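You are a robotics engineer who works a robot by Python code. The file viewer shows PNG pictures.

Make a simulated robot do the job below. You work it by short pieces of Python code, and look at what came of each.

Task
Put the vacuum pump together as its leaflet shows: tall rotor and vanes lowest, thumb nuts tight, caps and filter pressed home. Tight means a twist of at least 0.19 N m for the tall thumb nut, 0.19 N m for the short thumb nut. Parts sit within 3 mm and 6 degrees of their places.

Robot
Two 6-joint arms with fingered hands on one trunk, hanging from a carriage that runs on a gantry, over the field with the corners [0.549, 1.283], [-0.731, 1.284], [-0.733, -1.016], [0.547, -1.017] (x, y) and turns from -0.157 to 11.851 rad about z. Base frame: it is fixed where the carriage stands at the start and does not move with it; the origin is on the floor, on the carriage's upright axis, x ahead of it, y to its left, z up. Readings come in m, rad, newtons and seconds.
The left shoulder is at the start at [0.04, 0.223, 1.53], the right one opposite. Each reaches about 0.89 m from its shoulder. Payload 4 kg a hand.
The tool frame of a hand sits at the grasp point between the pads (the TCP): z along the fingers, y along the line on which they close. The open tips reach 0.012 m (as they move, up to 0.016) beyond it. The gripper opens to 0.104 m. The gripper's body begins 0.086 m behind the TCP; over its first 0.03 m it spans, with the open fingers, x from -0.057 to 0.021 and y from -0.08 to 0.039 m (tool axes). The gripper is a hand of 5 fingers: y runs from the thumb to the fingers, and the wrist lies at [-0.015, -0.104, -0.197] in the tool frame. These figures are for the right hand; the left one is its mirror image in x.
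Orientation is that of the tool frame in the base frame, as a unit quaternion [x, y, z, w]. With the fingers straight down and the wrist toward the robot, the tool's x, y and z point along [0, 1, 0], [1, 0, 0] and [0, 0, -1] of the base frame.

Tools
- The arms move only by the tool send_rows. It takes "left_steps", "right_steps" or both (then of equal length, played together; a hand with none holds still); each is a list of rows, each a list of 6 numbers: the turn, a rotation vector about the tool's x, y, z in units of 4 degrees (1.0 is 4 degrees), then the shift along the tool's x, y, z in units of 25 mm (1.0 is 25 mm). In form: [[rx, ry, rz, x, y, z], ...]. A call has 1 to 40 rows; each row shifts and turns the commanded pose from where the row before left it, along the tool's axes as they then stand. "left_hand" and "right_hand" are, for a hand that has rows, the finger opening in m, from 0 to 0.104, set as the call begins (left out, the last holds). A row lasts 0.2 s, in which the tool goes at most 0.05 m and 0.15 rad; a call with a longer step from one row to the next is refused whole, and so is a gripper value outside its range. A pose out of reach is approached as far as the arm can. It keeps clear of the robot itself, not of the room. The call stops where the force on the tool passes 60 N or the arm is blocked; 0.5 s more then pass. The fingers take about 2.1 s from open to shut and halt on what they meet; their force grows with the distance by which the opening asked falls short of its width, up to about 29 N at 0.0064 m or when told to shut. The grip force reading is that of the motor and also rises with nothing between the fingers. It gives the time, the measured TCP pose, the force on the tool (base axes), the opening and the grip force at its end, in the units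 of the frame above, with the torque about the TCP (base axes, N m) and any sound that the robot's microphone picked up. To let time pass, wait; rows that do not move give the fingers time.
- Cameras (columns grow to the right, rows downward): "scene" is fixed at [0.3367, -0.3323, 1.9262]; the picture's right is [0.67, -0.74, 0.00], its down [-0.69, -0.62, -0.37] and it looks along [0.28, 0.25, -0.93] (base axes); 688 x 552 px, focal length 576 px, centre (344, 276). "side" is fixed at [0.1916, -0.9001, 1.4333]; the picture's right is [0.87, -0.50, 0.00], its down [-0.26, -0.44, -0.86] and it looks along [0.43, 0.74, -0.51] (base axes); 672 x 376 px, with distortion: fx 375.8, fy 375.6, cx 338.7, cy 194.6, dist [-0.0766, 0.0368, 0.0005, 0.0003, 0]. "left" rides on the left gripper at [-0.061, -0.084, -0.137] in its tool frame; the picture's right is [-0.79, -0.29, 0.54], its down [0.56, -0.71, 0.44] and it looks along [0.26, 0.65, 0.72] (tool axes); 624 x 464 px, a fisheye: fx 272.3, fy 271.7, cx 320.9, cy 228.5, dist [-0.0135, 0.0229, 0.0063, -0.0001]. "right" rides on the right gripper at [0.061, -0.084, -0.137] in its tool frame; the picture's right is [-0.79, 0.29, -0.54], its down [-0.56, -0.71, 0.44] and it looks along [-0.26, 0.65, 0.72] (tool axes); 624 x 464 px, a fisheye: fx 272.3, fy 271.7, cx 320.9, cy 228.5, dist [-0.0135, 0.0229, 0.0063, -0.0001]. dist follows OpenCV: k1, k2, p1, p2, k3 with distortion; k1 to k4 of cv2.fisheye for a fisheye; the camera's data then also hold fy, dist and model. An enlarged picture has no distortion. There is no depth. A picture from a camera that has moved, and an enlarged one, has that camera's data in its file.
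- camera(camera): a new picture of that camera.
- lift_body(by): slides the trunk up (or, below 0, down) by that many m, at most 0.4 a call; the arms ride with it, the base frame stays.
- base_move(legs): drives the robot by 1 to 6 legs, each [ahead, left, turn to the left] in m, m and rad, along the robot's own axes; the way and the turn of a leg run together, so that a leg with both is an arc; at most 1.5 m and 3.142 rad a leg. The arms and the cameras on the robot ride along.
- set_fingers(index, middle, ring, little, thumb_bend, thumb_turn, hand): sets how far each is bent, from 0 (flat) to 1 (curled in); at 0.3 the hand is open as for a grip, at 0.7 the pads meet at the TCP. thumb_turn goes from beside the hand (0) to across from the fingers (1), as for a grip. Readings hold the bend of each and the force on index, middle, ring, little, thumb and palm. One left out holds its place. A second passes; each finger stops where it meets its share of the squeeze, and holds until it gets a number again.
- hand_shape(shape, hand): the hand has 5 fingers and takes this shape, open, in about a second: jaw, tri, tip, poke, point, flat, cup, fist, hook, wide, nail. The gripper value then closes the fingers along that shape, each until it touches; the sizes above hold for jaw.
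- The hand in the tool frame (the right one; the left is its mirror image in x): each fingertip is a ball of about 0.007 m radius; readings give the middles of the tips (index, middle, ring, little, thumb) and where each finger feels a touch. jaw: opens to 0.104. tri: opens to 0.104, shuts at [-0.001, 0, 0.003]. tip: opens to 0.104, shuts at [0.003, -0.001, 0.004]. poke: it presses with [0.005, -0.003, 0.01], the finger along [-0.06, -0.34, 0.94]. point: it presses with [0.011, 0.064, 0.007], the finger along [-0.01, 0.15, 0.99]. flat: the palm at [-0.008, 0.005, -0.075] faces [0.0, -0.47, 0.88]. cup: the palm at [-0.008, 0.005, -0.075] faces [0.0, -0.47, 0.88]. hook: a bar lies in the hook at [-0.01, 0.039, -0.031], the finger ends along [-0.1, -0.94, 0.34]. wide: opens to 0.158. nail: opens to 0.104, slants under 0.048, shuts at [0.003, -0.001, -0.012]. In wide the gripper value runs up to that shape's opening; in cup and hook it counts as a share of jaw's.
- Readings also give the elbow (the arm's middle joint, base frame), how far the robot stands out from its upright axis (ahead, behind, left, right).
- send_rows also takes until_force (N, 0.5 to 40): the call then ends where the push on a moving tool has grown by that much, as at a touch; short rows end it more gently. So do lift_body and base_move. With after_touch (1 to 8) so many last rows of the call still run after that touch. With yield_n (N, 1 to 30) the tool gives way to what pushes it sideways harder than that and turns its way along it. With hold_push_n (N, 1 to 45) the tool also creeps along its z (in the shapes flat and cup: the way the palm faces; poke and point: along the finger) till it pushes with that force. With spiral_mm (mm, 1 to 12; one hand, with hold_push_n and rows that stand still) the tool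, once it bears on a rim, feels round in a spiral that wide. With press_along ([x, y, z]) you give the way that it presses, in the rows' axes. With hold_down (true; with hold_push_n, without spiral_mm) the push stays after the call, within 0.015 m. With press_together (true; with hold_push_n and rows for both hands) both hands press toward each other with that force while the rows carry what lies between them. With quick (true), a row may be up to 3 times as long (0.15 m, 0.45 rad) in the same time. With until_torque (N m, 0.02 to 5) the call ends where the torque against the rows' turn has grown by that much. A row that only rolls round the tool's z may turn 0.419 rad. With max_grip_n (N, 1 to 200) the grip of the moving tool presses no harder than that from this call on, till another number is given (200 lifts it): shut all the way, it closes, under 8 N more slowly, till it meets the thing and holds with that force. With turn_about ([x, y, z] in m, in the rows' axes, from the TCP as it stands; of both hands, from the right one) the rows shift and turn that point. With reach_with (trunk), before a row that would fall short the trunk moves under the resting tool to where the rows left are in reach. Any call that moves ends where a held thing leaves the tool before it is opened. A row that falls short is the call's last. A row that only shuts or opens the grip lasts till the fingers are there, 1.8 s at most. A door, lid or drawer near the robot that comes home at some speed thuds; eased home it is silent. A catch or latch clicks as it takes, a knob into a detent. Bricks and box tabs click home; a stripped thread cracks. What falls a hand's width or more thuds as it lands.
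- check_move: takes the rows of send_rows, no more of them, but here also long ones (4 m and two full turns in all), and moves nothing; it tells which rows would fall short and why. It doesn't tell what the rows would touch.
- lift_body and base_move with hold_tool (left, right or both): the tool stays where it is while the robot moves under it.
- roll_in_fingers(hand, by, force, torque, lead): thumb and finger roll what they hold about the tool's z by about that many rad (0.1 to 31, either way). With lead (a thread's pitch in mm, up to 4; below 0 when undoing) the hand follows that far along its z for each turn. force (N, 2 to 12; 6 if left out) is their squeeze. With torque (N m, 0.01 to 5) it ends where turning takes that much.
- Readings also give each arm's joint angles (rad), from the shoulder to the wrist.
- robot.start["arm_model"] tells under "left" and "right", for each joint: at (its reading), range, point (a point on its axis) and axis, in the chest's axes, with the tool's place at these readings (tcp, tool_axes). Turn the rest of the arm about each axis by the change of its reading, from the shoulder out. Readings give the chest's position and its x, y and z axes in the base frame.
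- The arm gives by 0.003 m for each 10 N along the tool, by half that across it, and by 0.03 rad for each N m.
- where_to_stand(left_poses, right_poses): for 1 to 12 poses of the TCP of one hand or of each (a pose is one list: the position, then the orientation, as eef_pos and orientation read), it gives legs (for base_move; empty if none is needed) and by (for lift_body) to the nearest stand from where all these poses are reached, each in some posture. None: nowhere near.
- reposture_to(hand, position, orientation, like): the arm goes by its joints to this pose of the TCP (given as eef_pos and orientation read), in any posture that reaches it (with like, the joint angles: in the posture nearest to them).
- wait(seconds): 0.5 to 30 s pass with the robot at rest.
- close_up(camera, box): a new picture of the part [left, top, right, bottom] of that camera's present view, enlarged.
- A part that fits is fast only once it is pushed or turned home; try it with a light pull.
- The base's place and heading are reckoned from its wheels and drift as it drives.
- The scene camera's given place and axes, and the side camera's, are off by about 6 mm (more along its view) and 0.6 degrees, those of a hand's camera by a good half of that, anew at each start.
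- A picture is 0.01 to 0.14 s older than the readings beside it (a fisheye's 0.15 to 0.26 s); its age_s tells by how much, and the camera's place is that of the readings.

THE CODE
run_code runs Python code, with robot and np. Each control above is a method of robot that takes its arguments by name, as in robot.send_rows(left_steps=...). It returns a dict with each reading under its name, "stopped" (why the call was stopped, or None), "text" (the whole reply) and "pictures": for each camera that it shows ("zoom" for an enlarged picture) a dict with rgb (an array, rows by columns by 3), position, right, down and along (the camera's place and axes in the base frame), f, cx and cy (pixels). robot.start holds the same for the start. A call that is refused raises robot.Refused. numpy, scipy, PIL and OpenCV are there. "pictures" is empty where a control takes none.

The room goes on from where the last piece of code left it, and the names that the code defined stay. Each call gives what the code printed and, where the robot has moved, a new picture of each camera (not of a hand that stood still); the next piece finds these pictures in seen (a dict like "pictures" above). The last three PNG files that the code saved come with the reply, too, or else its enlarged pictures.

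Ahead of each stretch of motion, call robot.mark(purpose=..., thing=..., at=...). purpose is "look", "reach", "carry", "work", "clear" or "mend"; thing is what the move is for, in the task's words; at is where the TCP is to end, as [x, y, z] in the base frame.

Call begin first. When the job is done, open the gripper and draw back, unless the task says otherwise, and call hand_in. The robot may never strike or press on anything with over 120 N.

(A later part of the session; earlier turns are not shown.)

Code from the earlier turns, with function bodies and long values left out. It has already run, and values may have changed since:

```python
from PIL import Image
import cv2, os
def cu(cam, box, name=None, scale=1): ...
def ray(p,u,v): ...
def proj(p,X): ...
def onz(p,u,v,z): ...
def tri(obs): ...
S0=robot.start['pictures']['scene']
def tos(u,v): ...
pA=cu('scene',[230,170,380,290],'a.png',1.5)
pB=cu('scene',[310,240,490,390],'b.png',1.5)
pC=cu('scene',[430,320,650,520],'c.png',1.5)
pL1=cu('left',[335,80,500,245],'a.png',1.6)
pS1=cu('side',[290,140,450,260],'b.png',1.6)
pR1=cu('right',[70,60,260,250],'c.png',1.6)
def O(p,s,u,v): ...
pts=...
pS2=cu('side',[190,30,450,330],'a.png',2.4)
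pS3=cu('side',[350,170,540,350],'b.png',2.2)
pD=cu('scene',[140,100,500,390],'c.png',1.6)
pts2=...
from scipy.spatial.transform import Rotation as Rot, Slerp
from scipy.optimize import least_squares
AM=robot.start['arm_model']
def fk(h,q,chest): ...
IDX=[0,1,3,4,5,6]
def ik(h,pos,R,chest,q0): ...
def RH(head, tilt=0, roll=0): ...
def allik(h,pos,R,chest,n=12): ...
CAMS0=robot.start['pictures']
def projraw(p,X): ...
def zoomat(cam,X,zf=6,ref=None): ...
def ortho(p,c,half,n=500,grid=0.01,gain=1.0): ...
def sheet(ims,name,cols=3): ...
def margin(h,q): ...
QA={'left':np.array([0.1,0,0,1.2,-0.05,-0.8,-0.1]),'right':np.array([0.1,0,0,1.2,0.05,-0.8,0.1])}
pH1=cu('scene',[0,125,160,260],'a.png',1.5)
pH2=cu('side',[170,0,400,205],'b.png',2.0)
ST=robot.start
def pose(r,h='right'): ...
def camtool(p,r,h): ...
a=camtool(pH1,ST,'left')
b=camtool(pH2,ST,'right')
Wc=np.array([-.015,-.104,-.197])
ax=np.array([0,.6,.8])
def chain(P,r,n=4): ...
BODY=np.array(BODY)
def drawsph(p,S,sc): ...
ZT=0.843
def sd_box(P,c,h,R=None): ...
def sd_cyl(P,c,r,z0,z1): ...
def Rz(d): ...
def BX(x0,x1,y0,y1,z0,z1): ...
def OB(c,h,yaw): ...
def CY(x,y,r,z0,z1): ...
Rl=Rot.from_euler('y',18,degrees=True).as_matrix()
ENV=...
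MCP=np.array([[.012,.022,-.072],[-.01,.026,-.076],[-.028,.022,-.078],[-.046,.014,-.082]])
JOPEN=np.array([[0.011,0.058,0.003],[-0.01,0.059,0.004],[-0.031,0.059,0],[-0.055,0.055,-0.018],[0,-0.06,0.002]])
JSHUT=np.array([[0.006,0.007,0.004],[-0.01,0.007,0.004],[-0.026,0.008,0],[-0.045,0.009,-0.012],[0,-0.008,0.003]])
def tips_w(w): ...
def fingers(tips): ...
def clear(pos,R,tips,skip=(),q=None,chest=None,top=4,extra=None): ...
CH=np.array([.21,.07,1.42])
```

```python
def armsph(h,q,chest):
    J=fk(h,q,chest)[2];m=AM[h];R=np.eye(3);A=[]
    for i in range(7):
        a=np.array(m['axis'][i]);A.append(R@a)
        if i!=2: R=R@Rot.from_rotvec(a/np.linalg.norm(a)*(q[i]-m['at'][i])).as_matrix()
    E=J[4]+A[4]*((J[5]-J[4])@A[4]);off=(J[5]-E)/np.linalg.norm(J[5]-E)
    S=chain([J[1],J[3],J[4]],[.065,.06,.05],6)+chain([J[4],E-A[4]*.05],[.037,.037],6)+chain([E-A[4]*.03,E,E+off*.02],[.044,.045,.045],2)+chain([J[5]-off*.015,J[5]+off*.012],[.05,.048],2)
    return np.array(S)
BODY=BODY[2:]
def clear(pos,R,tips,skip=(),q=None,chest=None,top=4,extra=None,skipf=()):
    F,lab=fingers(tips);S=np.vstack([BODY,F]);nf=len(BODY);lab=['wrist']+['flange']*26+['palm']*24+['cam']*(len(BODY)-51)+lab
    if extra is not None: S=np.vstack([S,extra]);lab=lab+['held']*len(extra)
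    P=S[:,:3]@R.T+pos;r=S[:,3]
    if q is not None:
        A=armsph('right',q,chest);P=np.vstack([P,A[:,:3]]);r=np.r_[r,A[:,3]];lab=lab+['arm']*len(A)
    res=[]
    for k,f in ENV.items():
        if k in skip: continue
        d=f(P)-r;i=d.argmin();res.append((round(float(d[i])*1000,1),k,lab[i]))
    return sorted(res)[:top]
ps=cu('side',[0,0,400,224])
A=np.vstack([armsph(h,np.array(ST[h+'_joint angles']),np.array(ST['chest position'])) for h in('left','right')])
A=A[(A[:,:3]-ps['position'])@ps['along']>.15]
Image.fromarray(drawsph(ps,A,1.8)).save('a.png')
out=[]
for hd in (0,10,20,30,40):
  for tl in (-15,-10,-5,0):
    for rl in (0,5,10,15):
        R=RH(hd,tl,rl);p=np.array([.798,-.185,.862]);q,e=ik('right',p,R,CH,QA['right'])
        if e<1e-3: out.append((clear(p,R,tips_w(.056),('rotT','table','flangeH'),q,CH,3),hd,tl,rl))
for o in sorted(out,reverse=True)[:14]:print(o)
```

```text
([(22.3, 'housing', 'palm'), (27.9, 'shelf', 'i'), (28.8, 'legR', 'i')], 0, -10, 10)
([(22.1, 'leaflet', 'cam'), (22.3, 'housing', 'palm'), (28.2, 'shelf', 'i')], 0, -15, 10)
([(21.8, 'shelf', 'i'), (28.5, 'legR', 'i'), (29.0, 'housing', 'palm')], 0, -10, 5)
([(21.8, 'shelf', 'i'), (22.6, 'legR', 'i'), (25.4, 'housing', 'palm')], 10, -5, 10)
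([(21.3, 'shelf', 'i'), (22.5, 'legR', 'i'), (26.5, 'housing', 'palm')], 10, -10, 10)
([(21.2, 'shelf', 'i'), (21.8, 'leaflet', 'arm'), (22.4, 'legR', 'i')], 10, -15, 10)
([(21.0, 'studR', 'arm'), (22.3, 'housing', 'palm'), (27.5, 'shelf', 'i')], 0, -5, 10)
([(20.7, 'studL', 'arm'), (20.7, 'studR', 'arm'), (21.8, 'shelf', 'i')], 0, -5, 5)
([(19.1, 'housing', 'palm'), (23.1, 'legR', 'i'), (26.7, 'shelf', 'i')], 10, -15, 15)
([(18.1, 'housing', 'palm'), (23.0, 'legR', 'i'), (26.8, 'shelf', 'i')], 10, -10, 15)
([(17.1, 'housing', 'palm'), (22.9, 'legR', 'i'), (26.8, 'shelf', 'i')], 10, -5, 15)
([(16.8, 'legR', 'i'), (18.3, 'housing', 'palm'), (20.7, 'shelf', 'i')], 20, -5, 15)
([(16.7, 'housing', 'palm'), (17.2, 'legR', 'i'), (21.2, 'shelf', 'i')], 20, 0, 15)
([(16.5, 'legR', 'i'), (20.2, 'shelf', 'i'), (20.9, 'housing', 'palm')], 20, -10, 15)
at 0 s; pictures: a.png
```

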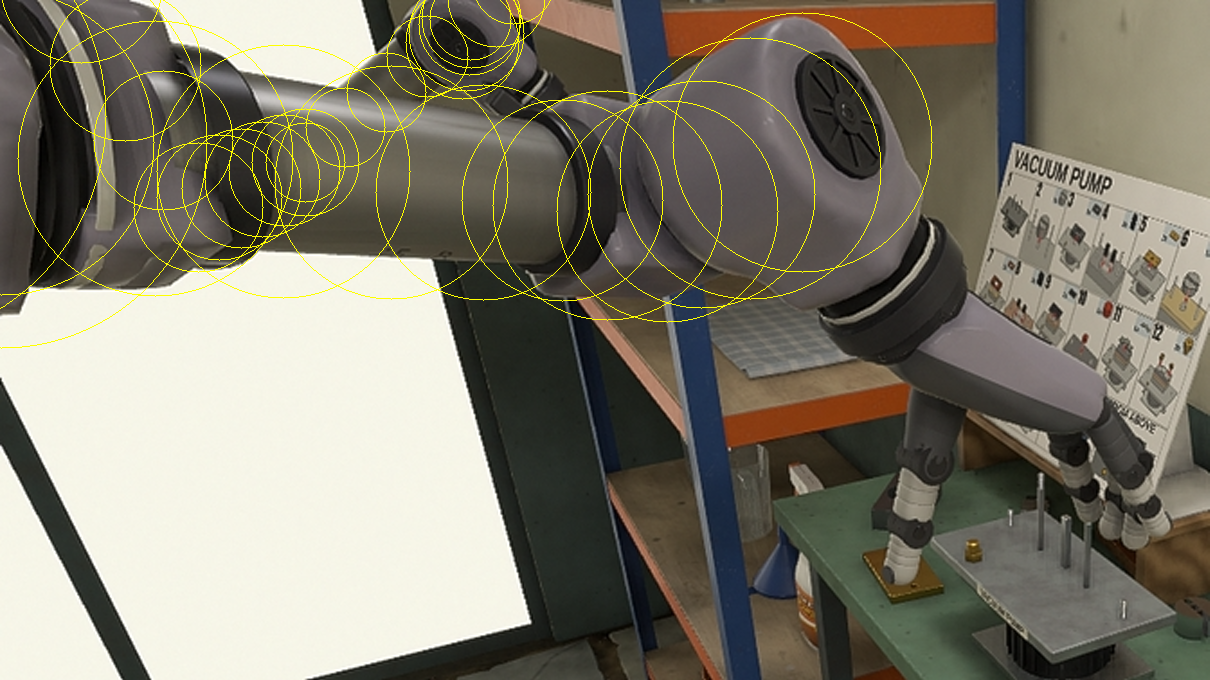

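```python
for p,c in ((pA,'scene'),(pB,'scene'),(pC,'scene'),(pD,'scene'),(S0,'scene'),(pS1,'side'),(pS2,'side'),(pS3,'side'),(pR1,'right'),(pL1,'left')):
    p['cam']=c
    if c in('left','right'): p['tool']=pose(ST,c);p['stand']=0
CAL={c:np.zeros(6) for c in('scene','side','left','right')}
STAND={0:np.zeros(3)};PIV=np.array([.65,-.16,0])
def standT(s):
    R=Rot.from_rotvec([0,0,s[2]]).as_matrix();return R,PIV-R@PIV+[s[0],s[1],0]
def fix(p,cal=None,stand=None):
    c=(cal or CAL)[p['cam']];q=dict(p);dR=Rot.from_rotvec(c[3:]).as_matrix();dt=c[:3]
    if 'tool' in p:
        t,R=p['tool'];dR=R@dR@R.T;dt=R@dt
    pos=p['position']+dt
    if 'tool' in p:
        Rs,ts=standT((stand or STAND)[p['stand']]);pos=Rs@pos+ts;dR=Rs@dR
    q['position']=pos
    for k in('right','down','along'):q[k]=dR@p[k]
    return q
OBS={k:list(v) for k,v in {**pts,**pts2}.items() if k not in('post_foot','rack_beam','leg_fr_bottom','blue_top','blue_c','shelf_fr_top','tab_corner')}
def ba(OBS,extra=None):
    names=list(OBS);cams=list(CAL);sts=[s for s in STAND if s!=0]
    X0=np.array([tri([(fix(p),u,v) for p,u,v in OBS[n]])[0] for n in names])
    x0=np.r_[np.concatenate([CAL[c] for c in cams]),np.concatenate([STAND[s] for s in sts]+[np.zeros(0)]),X0.ravel()]
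    n0=24+3*len(sts)
    def un(x): return {c:x[6*i:6*i+6] for i,c in enumerate(cams)},{0:np.zeros(3),**{s:x[24+3*i:27+3*i] for i,s in enumerate(sts)}},dict(zip(names,x[n0:].reshape(-1,3)))
    def f(x):
        cal,st,X=un(x);r=[];cache={}
        for n in names:
            for p,u,v in OBS[n]:
                q=cache.setdefault(id(p),None) or cache.__setitem__(id(p),fix(p,cal,st)) or cache[id(p)]
                r+=list((proj(q,X[n])-[u,v])/p.get('sig',1.0))
        for c in cams:
            s=.55 if c in('left','right') else 1
            r+=list(cal[c][:3]/(.004*s))+list(cal[c][3:]/(.007*s))
        for s in sts: r+=list(st[s]/[.02,.02,.03])
        if extra: r+=list(extra(X))
        return np.array(r)
    s=least_squares(f,x0,loss='soft_l1',x_scale=1e-3)
    return un(s.x)
def extra(X):
    z=np.array([X[k][2] for k in('c_fl','c_nl','c_nr','c_fr')])
    return np.r_[(z-z.mean())/.0004,(X['sL'][2]-X['sR'][2])/.0003,(X['lL'][2]-X['lR'][2])/.0003,(X['blue_hL'][2]-X['blue_hR'][2])/.0003,(X['brassN1'][2]-X['brassN2'][2])/.0003,(X['blackN1'][2]-X['blackN2'][2])/.0003,(X['stat_h1'][2]-X['stat_h2'][2])/.0003]
cal,st,XW=ba(OBS,extra);CAL.update(cal)
for c in CAL:print(c,CAL[c][:3]*1000,np.degrees(CAL[c][3:]))
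for n in OBS:print(n,XW[n],[np.round(np.linalg.norm(proj(fix(p),XW[n])-[u,v]),1) for p,u,v in OBS[n]])
```

```text
scene [ 0.2141 -0.9043 -4.37  ] [ 0.3589 -0.065  -0.7135]
side [1.3977 0.1409 0.1125] [-0.1085 -0.0674 -0.0586]
left [ 1.2281 -1.6521 -0.381 ] [ 0.0717 -0.0807 -0.0202]
right [-0.9183  0.9317 -0.4951] [-0.0216 -0.1927  0.0563]
c_fl [ 0.7031 -0.049   0.9373] [np.float64(0.3), np.float64(0.5), np.float64(0.1)]
c_nl [ 0.58   -0.0487  0.9372] [np.float64(0.3), np.float64(0.8), np.float64(0.8), np.float64(1.6)]
c_nr [ 0.5793 -0.2763  0.9373] [np.float64(0.4), np.float64(0.5), np.float64(0.1)]
c_fr [ 0.7018 -0.2772  0.9372] [np.float64(0.4), np.float64(0.6), np.float64(1.5)]
sL [ 0.6591 -0.0646  0.9539] [np.float64(0.8), np.float64(0.3), np.float64(0.4), np.float64(0.6)]
lL [ 0.6588 -0.1227  1.0158] [np.float64(0.7), np.float64(0.7), np.float64(0.4)]
shaft [ 0.6614 -0.1626  0.9893] [np.float64(0.2), np.float64(0.2), np.float64(0.2)]
lR [ 0.6585 -0.2027  1.0158] [np.float64(0.3), np.float64(0.5)]
sR [ 0.6584 -0.261   0.9539] [np.float64(0.3), np.float64(0.3), np.float64(0.5)]
inlet [ 0.5963 -0.1072  0.9556] [np.float64(0.8), np.float64(0.4), np.float64(0.7)]
rotT [ 0.8004 -0.1852  0.8642] [np.float64(0.2), np.float64(0.6), np.float64(0.4), np.float64(0.5)]
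rotS [ 0.5669 -0.2028  0.8555] [np.float64(0.3), np.float64(0.5), np.float64(0.7)]
brassN1 [ 0.682  -0.2841  0.8638] [np.float64(0.4), np.float64(0.5), np.float64(0.3)]
blackN1 [ 0.6024 -0.2835  0.8559] [np.float64(0.1), np.float64(0.1), np.float64(0.2)]
red [ 0.7325 -0.3082  0.8663] [np.float64(0.2), np.float64(1.3), np.float64(0.5)]
brassP_h [0.5877 0.0167 0.848 ] [np.float64(0.1), np.float64(0.3), np.float64(0.6), np.float64(0.1)]
brassP_c [0.592  0.0564 0.8482] [np.float64(0.4), np.float64(0.5), np.float64(0.2)]
brk_h [0.7653 0.0758 0.8406] [np.float64(0.2), np.float64(0.3), np.float64(0.2)]
blk_stub [ 0.6981 -0.0049  0.8531] [np.float64(0.2), np.float64(0.3)]
stat_h1 [0.6895 0.2266 0.8642] [np.float64(0.1), np.float64(0.1)]
stat_h2 [0.6368 0.1657 0.8642] [np.float64(0.2), np.float64(0.3)]
blue_hL [ 0.8511 -0.2405  0.8427] [np.float64(0.4), np.float64(1.0), np.float64(0.6), np.float64(2.1)]
shelf_br_top [ 0.9015 -0.1471  0.939 ] [np.float64(0.1), np.float64(0.3), np.float64(0.2)]
leaf_tr [ 0.8582 -0.1383  1.2296] [np.float64(0.1), np.float64(0.2)]
leaf_br [ 0.7667 -0.1371  0.9404] [np.float64(1.0), np.float64(2.4), np.float64(1.2)]
yellow [ 0.5678 -0.3856  0.8531] [np.float64(0.3), np.float64(0.2), np.float64(0.4)]
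orange [ 0.7223 -0.4571  0.8463] [np.float64(0.1), np.float64(0.2)]
blackN2 [ 0.6931 -0.5392  0.8559] [np.float64(0.1), np.float64(0.3)]
brassN2 [ 0.5779 -0.577   0.8638] [np.float64(0.1), np.float64(0.2)]
vT1 [ 0.6337 -0.4022  0.8669] [np.float64(0.3), np.float64(0.6)]
vT2 [ 0.6338 -0.442   0.8671] [np.float64(0.4), np.float64(0.9)]
vS2 [ 0.7732 -0.3478  0.8524] [np.float64(0.2), np.float64(0.3)]
vS1 [ 0.6423 -0.272   0.8553] [np.float64(0.2), np.float64(0.2)]
blue_hR [ 0.8488 -0.437   0.8427] [np.float64(0.1), np.float64(0.2)]
at 0 s; pictures: none, as the robot has not moved
```

```python
from scipy.ndimage import map_coordinates, gaussian_filter
def seg(a,b,step=.0008,trim=.0004):
    a=np.array(a,float);b=np.array(b,float);L=np.linalg.norm(b-a);n=max(3,min(int(L/step),40))
    s=np.linspace(trim/L,1-trim/L,n)[:,None];return a*(1-s)+b*s
def arc(c,r,a0=0,a1=2*np.pi,n=None):
    n=n or int(np.clip(abs(a1-a0)*r/.0008,10,60));a=np.linspace(a0,a1,n)
    return np.array(c,float)+r*np.stack([np.cos(a),np.sin(a),0*a],1)
def boxe(c,h,cam,parts='tvb'):
    c=np.array(c,float);out=[];vis=lambda ax,s:(cam[ax]-c[ax])*s>h[ax]
    for ax in(0,1):
        for s in(-1,1):
            for z,k in((1,'t'),(-1,'b')):
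                if k in parts and(z==1 or vis(ax,s)):
                    a=np.array(h,float);a[ax]*=s;a[2]*=z;b=a.copy();b[1-ax]*=-1;out.append(seg(c+a,c+b))
    if 'v' in parts:
        for sx in(-1,1):
            for sy in(-1,1):
                if vis(0,sx)!=vis(1,sy) or ('V' in parts and vis(0,sx)): out.append(seg(c+[sx*h[0],sy*h[1],h[2]],c+[sx*h[0],sy*h[1],-h[2]]))
    return out
def cyle(c,r,z0,z1,cam,parts='tvb'):
    a=np.arctan2(cam[1]-c[1],cam[0]-c[0]);da=np.arccos(min(1,r/np.hypot(cam[0]-c[0],cam[1]-c[1])));out=[]
    if 't' in parts: out.append(arc([c[0],c[1],z1],r))
    if 'b' in parts: out.append(arc([c[0],c[1],z0],r,a-da*.9,a+da*.9))
    if 'v' in parts:
        for s in(-1,1):
            x,y=c[0]+r*np.cos(a+s*da),c[1]+r*np.sin(a+s*da);out.append(seg([x,y,z0],[x,y,z1]))
    return out
def poseof(P): return np.array([P['x'],P['y'],P['z']]),Rot.from_rotvec([P.get('rx',0),P.get('ry',0),0]).as_matrix()@Rot.from_rotvec([0,0,P['yaw']]).as_matrix()
def curves(model,P,q):
    t,R=poseof(P);return [c@R.T+t for c in model(P,R.T@(q['position']-t))]
def prep(p):
    if 'g' not in p: p['g']=gaussian_filter(np.sqrt(p['rgb'].astype(np.float32)/255)*255,(1.0,1.0,0))
    return p['g']
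def findedges(p,q,C,wmm,thr=2.0):
    g=prep(p);H,W=g.shape[:2];UV=[];N=[]
    for c in C:
        uv=proj(q,c);t=np.gradient(uv,axis=0);t/=np.linalg.norm(t,axis=1,keepdims=True)+1e-9;UV.append(uv);N.append(np.stack([-t[:,1],t[:,0]],1))
    uv=np.vstack(UV);n=np.vstack(N);X=np.vstack(C);ppm=q['f']/((X-q['position'])@q['along']).mean()/1000
    w=max(2.5,wmm*ppm);s=np.arange(-w-1,w+1.01,.5);t=np.stack([n[:,1],-n[:,0]],1)
    prof=0
    for o in(-1.5,0,1.5):
        S=uv[:,None]+n[:,None]*s[None,:,None]+t[:,None]*o-.5
        prof=prof+np.stack([map_coordinates(g[...,k],[S[...,1],S[...,0]],order=1,mode='nearest') for k in range(3)],-1)/3
    G=np.linalg.norm(prof[:,2:]-prof[:,:-2],axis=-1);s=s[1:-1]
    loc=np.zeros_like(G,bool);loc[:,1:-1]=(G[:,1:-1]>=G[:,2:])&(G[:,1:-1]>=G[:,:-2])
    sc=np.where(loc,G*np.exp(-(s/w)**2),0);i=np.clip(sc.argmax(1),1,len(s)-2);k=np.arange(len(i))
    a,b,c=G[k,i-1],G[k,i],G[k,i+1];off=s[i]+np.clip(.25*(a-c)/(a-2*b+c-1e-9),-.5,.5)
    ok=(sc.max(1)>thr)&(uv[:,0]>3)&(uv[:,0]<W-3)&(uv[:,1]>3)&(uv[:,1]<H-3)
    if 'mask' in p: ok&=~p['mask'][np.clip(uv[:,1].astype(int),0,H-1),np.clip(uv[:,0].astype(int),0,W-1)]
    return uv+n*off[:,None],n,ok,ppm
def fit(model,P,free,pics,ws=(2,1,.6,.4),prior={},quiet=False):
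    P=dict(P);P0=dict(P);Q=[fix(p) for p in pics]
    for w in ws:
        E=[];cams=[]
        for p,q in zip(pics,Q): E.append(findedges(p,q,curves(model,P,q),w))
        def f(x,split=False):
            PP={**P,**dict(zip(free,x))};r=[]
            for q,(e,n,ok,ppm) in zip(Q,E):
                X=np.vstack(curves(model,PP,q))
                if len(X)!=len(e):
                    t,R=poseof(PP);t0,R0_=poseof(P);X=(np.vstack(curves(model,P,q))-t0)@R0_@R.T+t
                r.append((((proj(q,X)-e)*n).sum(1)/max(ppm*.12,.6))[ok])
            if split: return r
            return np.concatenate(r+[np.array([(PP[k]-P0.get(k,0))/s for k,s in prior.items()])])
        s=least_squares(f,[P.get(k,0) for k in free],loss='cauchy',f_scale=max(1,w*2),x_scale=1e-3,diff_step=None)
        rr=f(s.x,True);P.update(dict(zip(free,map(float,s.x))))
    if not quiet: print({k:round(np.degrees(P[k]),2) if k in('yaw','rx','ry') else round(P[k]*1000,2) for k in free},[(p['cam'],len(r),round(float((np.abs(r)<1.5).mean()),2) if len(r) else 0) for p,r in zip(pics,rr)])
    return P
def show(p,items,size=700,gain=1.3,crop=True,pad=.25,dots=1):
    q=fix(p);C=[c for m,P in items for c in curves(m,P,q)];H,W=p['rgb'].shape[:2]
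    x0,y0,x1,y1=0,0,W,H
    if crop and C:
        uv=proj(q,np.vstack(C));c=(uv.max(0)+uv.min(0))/2;h=max((uv.max(0)-uv.min(0)).max()*(.5+pad),40)
        x0,y0,x1,y1=int(max(0,c[0]-h)),int(max(0,c[1]-h)),int(min(W,c[0]+h)),int(min(H,c[1]+h))
        if x1-x0<20 or y1-y0<20: x0,y0,x1,y1=0,0,W,H
    s=size/max(x1-x0,y1-y0);im=(255*(p['rgb'][y0:y1,x0:x1]/255.)**(1/gain)).astype(np.uint8)
    im=cv2.resize(im,None,fx=s,fy=s,interpolation=cv2.INTER_CUBIC)
    for c in C:
        for u,v in (proj(q,c)-[x0,y0])*s-.5: cv2.circle(im,(int(u*8),int(v*8)),int(7*dots),(0,255,255),-1,cv2.LINE_AA,3)
    return im
CUR={'r':ST,'stand':0}
def snap(cam,X,zf=6):
    r=CUR['r'];p0=dict(CAMS0[cam]);p0['cam']=cam
    if cam in('left','right'):
        t,R=pose(r,cam);t0,R0_=pose(ST,cam);D=R@R0_.T
        p0['position']=t+D@(p0['position']-t0)
        for k in('right','down','along'):p0[k]=D@p0[k]
        p0['tool']=(t,R);p0['stand']=CUR['stand']
    p=zoomat(cam,X,zf,fix(p0));p['cam']=cam
    if 'tool' in p0: p['tool']=p0['tool'];p['stand']=p0['stand']
    return p
def m_pump(P,cam):
    out=[]
    for s in(-1,1):
        out+=cyle([0,s*P['a']],P['rs'],P.get('zs',0),.064,cam,'v' if P.get('zs',0) else 'vb')
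        if not P.get('noshort'): out+=cyle([0,s*P['b']],P['rs'],0,.013,cam,'vb')
    if P.get('zs',0)<P['hs']-.003: out+=boxe([P['e'],0,(P['hs']+P.get('zs',0))/2],[P['sx'],P['sy'],(P['hs']-P.get('zs',0))/2],cam,'tv' if P.get('zs',0) else 'tvb')
    return out
PUMP=dict(x=.6587,y=-.1627,z=.9372,yaw=0.,a=.04,b=.0982,rs=.003,e=.0026,sx=.0028,sy=.004,hs=.052)
pp=[snap('scene',[.659,-.163,.97],4),snap('side',[.659,-.163,.97],4),snap('right',[.659,-.163,.97],4.5),snap('left',[.659,-.163,.97],5)]
PUMP=fit(m_pump,PUMP,['x','y','z','yaw','a','b','rs','e','sx','sy','hs'],pp,(1,.6,.4))
sheet([show(p,[(m_pump,PUMP)],720,pad=.05) for p in pp],'a.png',2)
```

```text
{'x': 658.78, 'y': -162.99, 'z': 938.41, 'yaw': np.float64(-0.09), 'a': 40.07, 'b': 98.61, 'rs': 2.94, 'e': -0.39, 'sx': 2.68, 'sy': 2.21, 'hs': 53.78} [('scene', 356, 0.73), ('side', 330, 0.66), ('right', 361, 0.65), ('left', 377, 0.72)]
at 0 s; pictures: a.png
```

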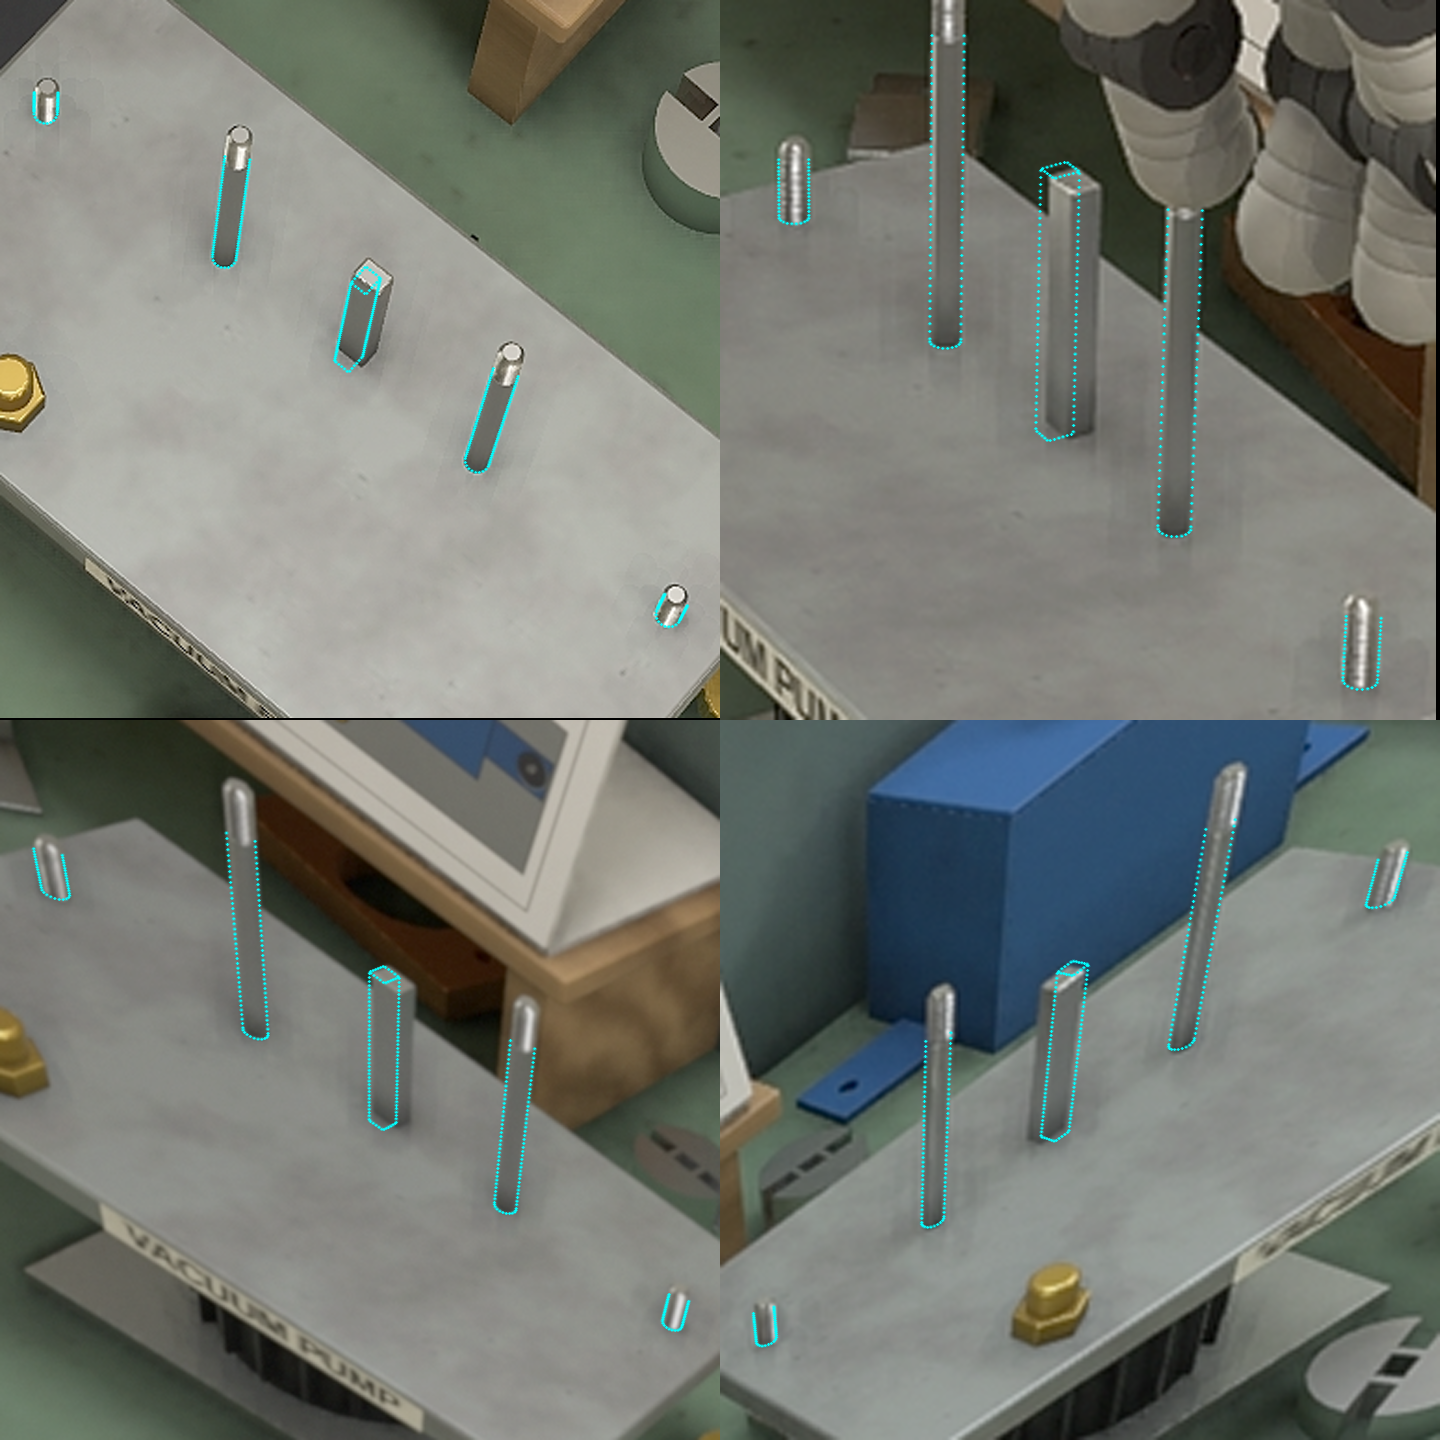

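```python
FR={'mode':None,'L':[],'i':0}
def cnt(n):
    if FR['mode']=='rec': FR['L'].append(n)
    elif FR['mode']=='play':
        n=FR['L'][min(FR['i'],len(FR['L'])-1)];FR['i']+=1
    return n
def seg(a,b,step=.0008,trim=.0004):
    a=np.array(a,float);b=np.array(b,float);L=np.linalg.norm(b-a);n=cnt(max(3,min(int(L/step),40)))
    s=np.linspace(trim/L,1-trim/L,n)[:,None];return a*(1-s)+b*s
def arc(c,r,a0=0,a1=2*np.pi,n=None):
    n=cnt(n or int(np.clip(abs(a1-a0)*r/.0008,10,60)));a=np.linspace(a0,a1,n)
    return np.array(c,float)+r*np.stack([np.cos(a),np.sin(a),0*a],1)
def fit(model,P,free,pics,ws=(2,1,.6,.4),prior={},quiet=False):
    P=dict(P);P0=dict(P);Q=[fix(p) for p in pics]
    for w in ws:
        E=[];t0,R0_=poseof(P)
        for p,q in zip(pics,Q):
            FR.update(mode='rec',L=[]);C=curves(model,P,q);FR['mode']=None
            E.append(findedges(p,q,C,w)+(FR['L'],R0_.T@(q['position']-t0),(np.vstack(C)-t0)@R0_))
        dims=any(k not in('x','y','z','yaw','rx','ry') for k in free)
        def f(x,split=False):
            PP={**P,**dict(zip(free,x))};r=[];t,R=poseof(PP)
            for q,(e,n,ok,ppm,L,cl,X0) in zip(Q,E):
                X=X0
                if dims:
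                    FR.update(mode='play',L=L,i=0);X=np.vstack(model(PP,cl));FR['mode']=None
                    if len(X)!=len(e): X=X0
                r.append((((proj(q,X@R.T+t)-e)*n).sum(1)/max(ppm*.12,.6))[ok])
            if split: return r
            return np.concatenate(r+[np.array([(PP[k]-P0.get(k,0))/s for k,s in prior.items()])])
        s=least_squares(f,[P.get(k,0) for k in free],loss='cauchy',f_scale=max(1,w*2),x_scale=1e-3)
        rr=f(s.x,True);P.update(dict(zip(free,map(float,s.x))))
    if not quiet: print({k:round(float(np.degrees(P[k])),2) if k in('yaw','rx','ry') else round(P[k]*1000,2) for k in free},[(p['cam'],len(r),round(float((np.abs(r)<1.5).mean()),2) if len(r) else 0) for p,r in zip(pics,rr)])
    return P
PUMP.update(e=.0026,sx=.0028,sy=.004,hs=.051)
PUMP=fit(m_pump,PUMP,['x','y','z','yaw','a','b','rs','e','sx','sy','hs'],pp,(1,.6,.4))
def m_rotor(P,cam):
    r,w,i=P['r'],P['w'],P['i'];a=np.arcsin(w/r);yo=r*np.cos(a);out=[arc([0,0,0],r,-np.pi/2+a,np.pi/2-a),arc([0,0,0],r,np.pi/2+a,1.5*np.pi-a)]
    for s in(-1,1):
        out+=[seg([-w,s*i,0],[w,s*i,0]),seg([-w,s*i,0],[-w,s*yo,0]),seg([w,s*i,0],[w,s*yo,0]),seg([-P['hx'],s*P['hy'],0],[P['hx'],s*P['hy'],0]),seg([s*P['hx'],-P['hy'],0],[s*P['hx'],P['hy'],0])]
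    if not P.get('top'): out+=cyle([0,0],r,-P['h'],0,cam,'vb')
    return out
def m_plate(P,cam):
    out=boxe([0,0,-P['h']/2],[P['hw'],P['hl'],P['h']/2],cam,P.get('parts','tvb'))
    for s in(-1,1): out.append(arc([0,s*P['a'],0],P['rh']))
    if P.get('rb'): out.append(arc([P.get('eb',0),0,0],P['rb']))
    return out
def m_box(P,cam): return boxe([0,0,-P['h']/2],[P['hw'],P['hl'],P['h']/2],cam,P.get('parts','tvb'))
rad=np.radians
OBJ={}
OBJ['rotT']=dict(x=.8004,y=-.1852,z=.8642,yaw=rad(-3),r=.02,w=.0034,i=.007,hx=.0034,hy=.0046,h=.025)
OBJ['rotS']=dict(OBJ['rotT'],x=.5669,y=-.2028,z=.8555,yaw=rad(21),h=.016)
OBJ['grey']=dict(x=.6632,y=.1961,z=.8642,yaw=rad(-40.9),hw=.028,hl=.052,h=.025,a=.04,rh=.0037,rb=.023,eb=0)
OBJ['brass']=dict(OBJ['grey'],x=.592,y=.0564,z=.848,yaw=rad(-6.2),h=.008,rb=.009)
OBJ['black']=dict(OBJ['grey'],x=.698,y=-.0049,z=.847,yaw=rad(88.5),h=.008,rb=0)
MOD={'rotT':m_rotor,'rotS':m_rotor,'grey':m_plate,'brass':m_plate,'black':m_plate}
ims=[show(pp[0],[(m_pump,PUMP)],480,pad=.05)]
for n,cams,fr in(('rotT',['scene','side'],['r','w','i','hx','hy','h']),('rotS',['scene','side','right'],['r','w','i','hx','hy','h']),('grey',['scene','left'],['hw','hl','h','a','rh','rb','eb']),('brass',['scene','left','right'],['hw','hl','h','a','rh','rb','eb']),('black',['scene','left'],['hw','hl','h','a','rh'])):
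    P=OBJ[n];c=[P['x'],P['y'],P['z']];ps=[snap(k,c) for k in cams]
    print(n);OBJ[n]=fit(MOD[n],P,['x','y','z','yaw']+fr,ps,(1.5,1,.6,.4));ims.append(show(ps[0],[(MOD[n],OBJ[n])],480,pad=.1))
sheet(ims,'a.png')
```

```text
{'x': 658.76, 'y': -163.01, 'z': 938.38, 'yaw': -0.13, 'a': 40.06, 'b': 98.94, 'rs': 2.88, 'e': 2.95, 'sx': 2.89, 'sy': 3.97, 'hs': 50.52} [('scene', 389, 0.87), ('side', 390, 0.81), ('right', 390, 0.79), ('left', 391, 0.85)]
rotT
{'x': 800.77, 'y': -185.42, 'z': 863.55, 'yaw': -4.04, 'r': 19.99, 'w': 3.48, 'i': 7.04, 'hx': 3.48, 'hy': 4.58, 'h': 25.92} [('scene', 356, 0.96), ('side', 330, 0.97)]
rotS
{'x': 567.38, 'y': -202.62, 'z': 853.91, 'yaw': 21.28, 'r': 20.02, 'w': 3.45, 'i': 7.07, 'hx': 3.44, 'hy': 4.55, 'h': 15.85} [('scene', 324, 0.98), ('side', 322, 0.95), ('right', 326, 0.88)]
grey
{'x': 663.24, 'y': 196.21, 'z': 863.38, 'yaw': -40.91, 'hw': 28.91, 'hl': 52.2, 'h': 25.29, 'a': 40.18, 'rh': 3.52, 'rb': 23.99, 'eb': 0.05} [('scene', 415, 0.91), ('left', 413, 0.92)]
brass
{'x': 591.84, 'y': 56.6, 'z': 847.28, 'yaw': -6.06, 'hw': 28.84, 'hl': 51.99, 'h': 9.74, 'a': 40.11, 'rh': 3.59, 'rb': 9.06, 'eb': 0.03} [('scene', 380, 0.99), ('left', 380, 0.97), ('right', 379, 0.71)]
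black
{'x': 698.08, 'y': -4.9, 'z': 847.62, 'yaw': 88.7, 'hw': 28.81, 'hl': 52.03, 'h': 9.83, 'a': 40.11, 'rh': 3.46} [('scene', 239, 0.92), ('left', 299, 0.93)]
at 0 s; pictures: a.png
```

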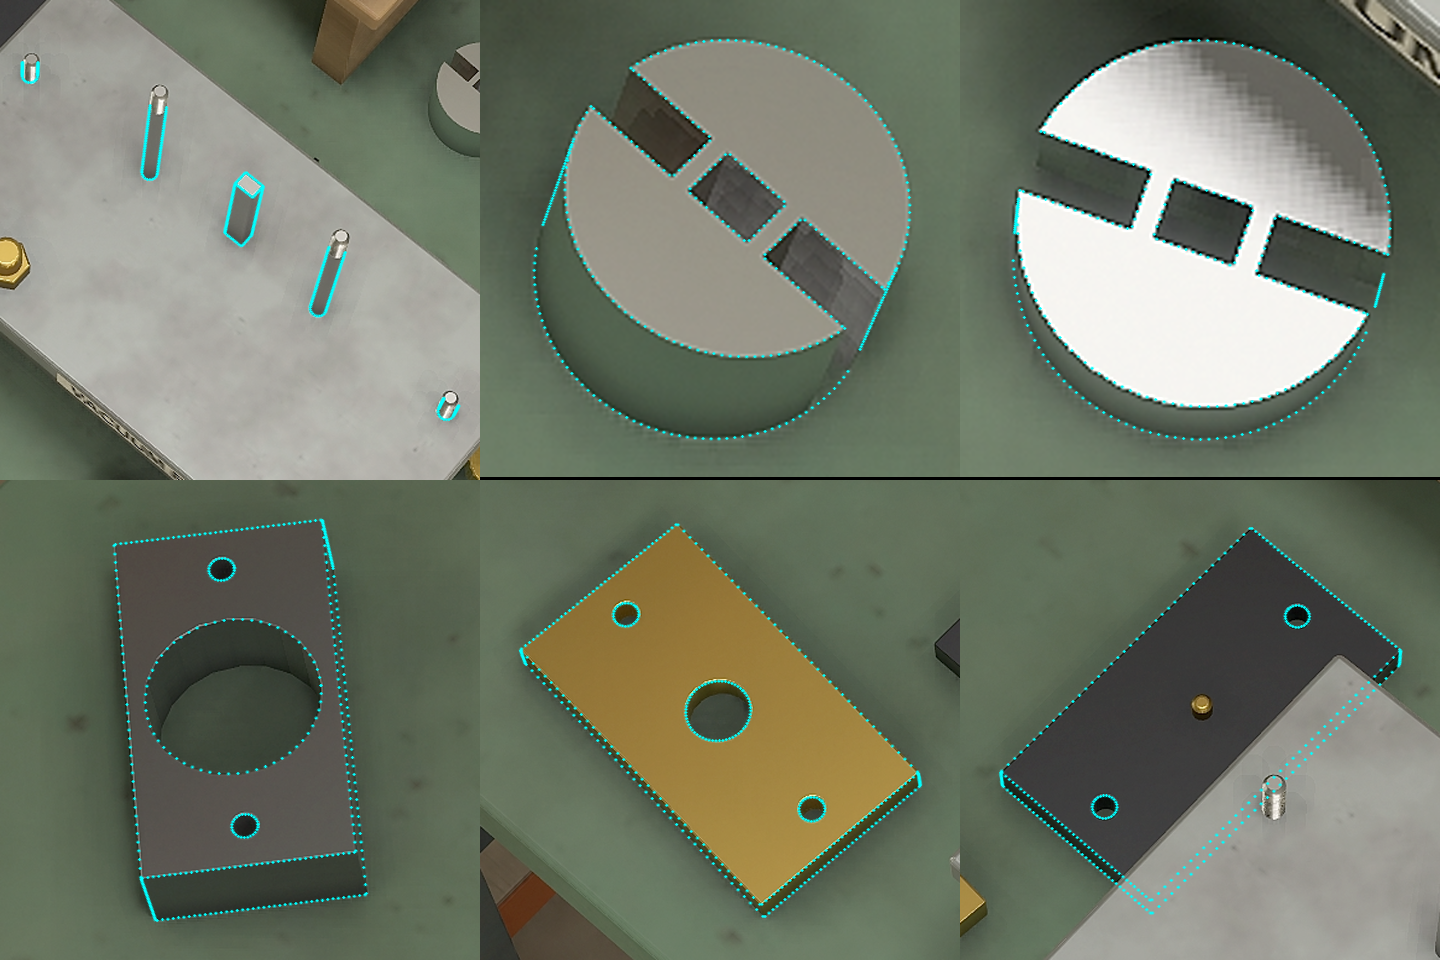

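```python
ZT=.838
def m_cyl(P,cam):
    out=cyle([0,0],P['r'],-P['h'],0,cam,P.get('parts','tvb'))
    if P.get('rh'): out.append(arc([0,0,0],P['rh']))
    return out
def m_brk(P,cam):
    out=[];w=P['hw']
    for s in(-1,1):
        out+=[arc([0,s*P['a'],0],P['rh']),seg([-w,s*P['hl'],0],[w,s*P['hl'],0]),seg([-w,s*P['bl'],P['bh']],[w,s*P['bl'],P['bh']]),seg([s*w,-P['bl'],P['bh']],[s*w,P['bl'],P['bh']])]
        for t in(-1,1): out.append(seg([t*w,s*P['bl'],0],[t*w,s*P['hl'],0]))
    return out
def m_hous(P,cam):
    out=boxe([0,0,(P['h']-P['t'])/2],[P['hw'],P['hl'],(P['h']+P['t'])/2],cam)
    for s in(-1,1):
        out+=[arc([0,s*P['a'],0],P['rh']),seg([-P['fw'],s*P['fl'],0],[P['fw'],s*P['fl'],0])]
        for t in(-1,1): out.append(seg([t*P['fw'],s*(P['hl']+.004),0],[t*P['fw'],s*P['fl'],0]))
    return out
OBJ['vT1']=dict(x=.6337,y=-.4022,z=.866,yaw=0.,hw=.0029,hl=.006,h=.025,parts='tv');OBJ['vT2']=dict(OBJ['vT1'],y=-.442)
OBJ['vS1']=dict(OBJ['vT1'],x=.6423,y=-.272,z=.8535,h=.0155,parts='tvb');OBJ['vS2']=dict(OBJ['vS1'],x=.7732,y=-.3478,z=.853,yaw=rad(78))
OBJ['brassN1']=dict(x=.682,y=-.2841,z=.8635,yaw=0.,r=.0135,h=.012,rh=.0035);OBJ['brassN2']=dict(OBJ['brassN1'],x=.5779,y=-.577)
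OBJ['blackN1']=dict(x=.6024,y=-.2835,z=.8555,yaw=0.,r=.0135,h=.012,rh=.0035);OBJ['blackN2']=dict(OBJ['blackN1'],x=.6931,y=-.5392)
OBJ['red']=dict(x=.7325,y=-.3082,z=.866,yaw=0.,r=.0145,h=.028);OBJ['yellow']=dict(x=.5678,y=-.3856,z=.853,yaw=0.,r=.009,h=.015);OBJ['orange']=dict(x=.7223,y=-.4571,z=.8463,yaw=0.,r=.008,h=.008)
OBJ['bracket']=dict(x=.789,y=.108,z=.8405,yaw=rad(-36),hw=.015,hl=.052,a=.04,rh=.0035,bl=.015,bh=.014)
OBJ['housing']=dict(x=.85,y=-.3388,z=.8425,yaw=rad(-.7),hw=.037,hl=.058,h=.092,t=.004,a=.0985,rh=.0035,fw=.016,fl=.112)
ims=[]
for n,m,cams,fr in(('vT1',m_box,['scene','side','right'],['yaw','hw','hl']),('vT2',m_box,['scene','side','right'],['yaw','hw','hl']),('vS1',m_box,['side','right'],['yaw']),('vS2',m_box,['scene','side','right'],['yaw','hw','hl','h']),
 ('brassN1',m_cyl,['side','scene','right'],['r','h','rh']),('brassN2',m_cyl,['side','scene','right'],['r','h','rh']),('blackN1',m_cyl,['side','scene','right'],['r','h','rh']),('blackN2',m_cyl,['side','scene','right'],['r','h','rh']),
 ('red',m_cyl,['side','scene','right'],['r','h']),('yellow',m_cyl,['side','scene','right'],['r','h']),('orange',m_cyl,['side','scene','right'],['r','h']),('bracket',m_brk,['left','scene','right'],['yaw','hw','hl','a','rh','bl','bh']),('housing',m_hous,['scene','side','right'],['yaw','hw','hl','h','a','rh','fw','fl'])):
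    MOD[n]=m;P=OBJ[n];c=[P['x'],P['y'],P['z']];ps=[snap(k,c,4 if n=='housing' else 6) for k in cams]
    print(n,end=' ');OBJ[n]=fit(m,P,['x','y','z']+fr,ps,(2.5,1.5,1,.6,.4) if n in('housing','bracket') else(1.5,1,.6,.4));ims.append(show(ps[0],[(m,OBJ[n])],360 ,pad=.35 if n not in('housing','bracket') else .05))
sheet(ims,'a.png',4)
```

```text
vT1 {'x': 632.92, 'y': -403.21, 'z': 867.45, 'yaw': 0.46, 'hw': 2.74, 'hl': 5.79} [('scene', 102, 0.93), ('side', 100, 0.96), ('right', 102, 0.7)]
vT2 {'x': 632.83, 'y': -443.26, 'z': 867.35, 'yaw': -0.48, 'hw': 2.72, 'hl': 5.81} [('scene', 102, 0.93), ('side', 99, 0.96), ('right', 102, 0.75)]
vS1 {'x': 643.23, 'y': -271.3, 'z': 853.73, 'yaw': -10.28} [('side', 100, 0.81), ('right', 102, 0.64)]
vS2 {'x': 773.14, 'y': -348.88, 'z': 852.88, 'yaw': 74.43, 'hw': 2.88, 'hl': 5.74, 'h': 14.96} [('scene', 99, 0.93), ('side', 99, 0.98), ('right', 99, 0.74)]
brassN1 {'x': 682.22, 'y': -284.46, 'z': 863.55, 'r': 12.51, 'h': 11.89, 'rh': 3.17} [('side', 156, 0.87), ('scene', 148, 0.67), ('right', 154, 0.86)]
brassN2 {'x': 578.19, 'y': -577.45, 'z': 863.85, 'r': 12.58, 'h': 11.3, 'rh': 3.24} [('side', 156, 0.77), ('scene', 99, 0.37), ('right', 156, 0.53)]
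blackN1 {'x': 602.6, 'y': -284.11, 'z': 856.11, 'r': 12.91, 'h': 11.98, 'rh': 3.18} [('side', 158, 0.77), ('scene', 146, 0.69), ('right', 155, 0.7)]
blackN2 {'x': 693.37, 'y': -539.37, 'z': 856.16, 'r': 13.19, 'h': 11.48, 'rh': 3.25} [('side', 157, 0.9), ('scene', 158, 0.48), ('right', 158, 0.58)]
red {'x': 733.09, 'y': -308.55, 'z': 865.23, 'r': 13.85, 'h': 27.13} [('side', 173, 0.99), ('scene', 173, 0.87), ('right', 173, 0.87)]
yellow {'x': 568.15, 'y': -386.01, 'z': 853.29, 'r': 8.89, 'h': 14.84} [('side', 127, 0.98), ('scene', 126, 0.97), ('right', 126, 0.55)]
orange {'x': 722.45, 'y': -457.57, 'z': 846.94, 'r': 7.95, 'h': 9.15} [('side', 109, 0.99), ('scene', 109, 0.98), ('right', 109, 0.44)]
bracket {'x': 788.67, 'y': 108.49, 'z': 840.51, 'yaw': -35.69, 'hw': 15.03, 'hl': 52.32, 'a': 40.49, 'rh': 3.63, 'bl': 15.7, 'bh': 12.34} [('left', 435, 0.73), ('scene', 353, 0.85), ('right', 423, 0.62)]
housing {'x': 849.99, 'y': -339.19, 'z': 842.44, 'yaw': -0.66, 'hw': 37.16, 'hl': 60.1, 'h': 93.18, 'a': 98.22, 'rh': 3.66, 'fw': 15.98, 'fl': 112.09} [('scene', 567, 0.95), ('side', 540, 0.97), ('right', 592, 0.9)]
at 0 s; pictures: a.png
```

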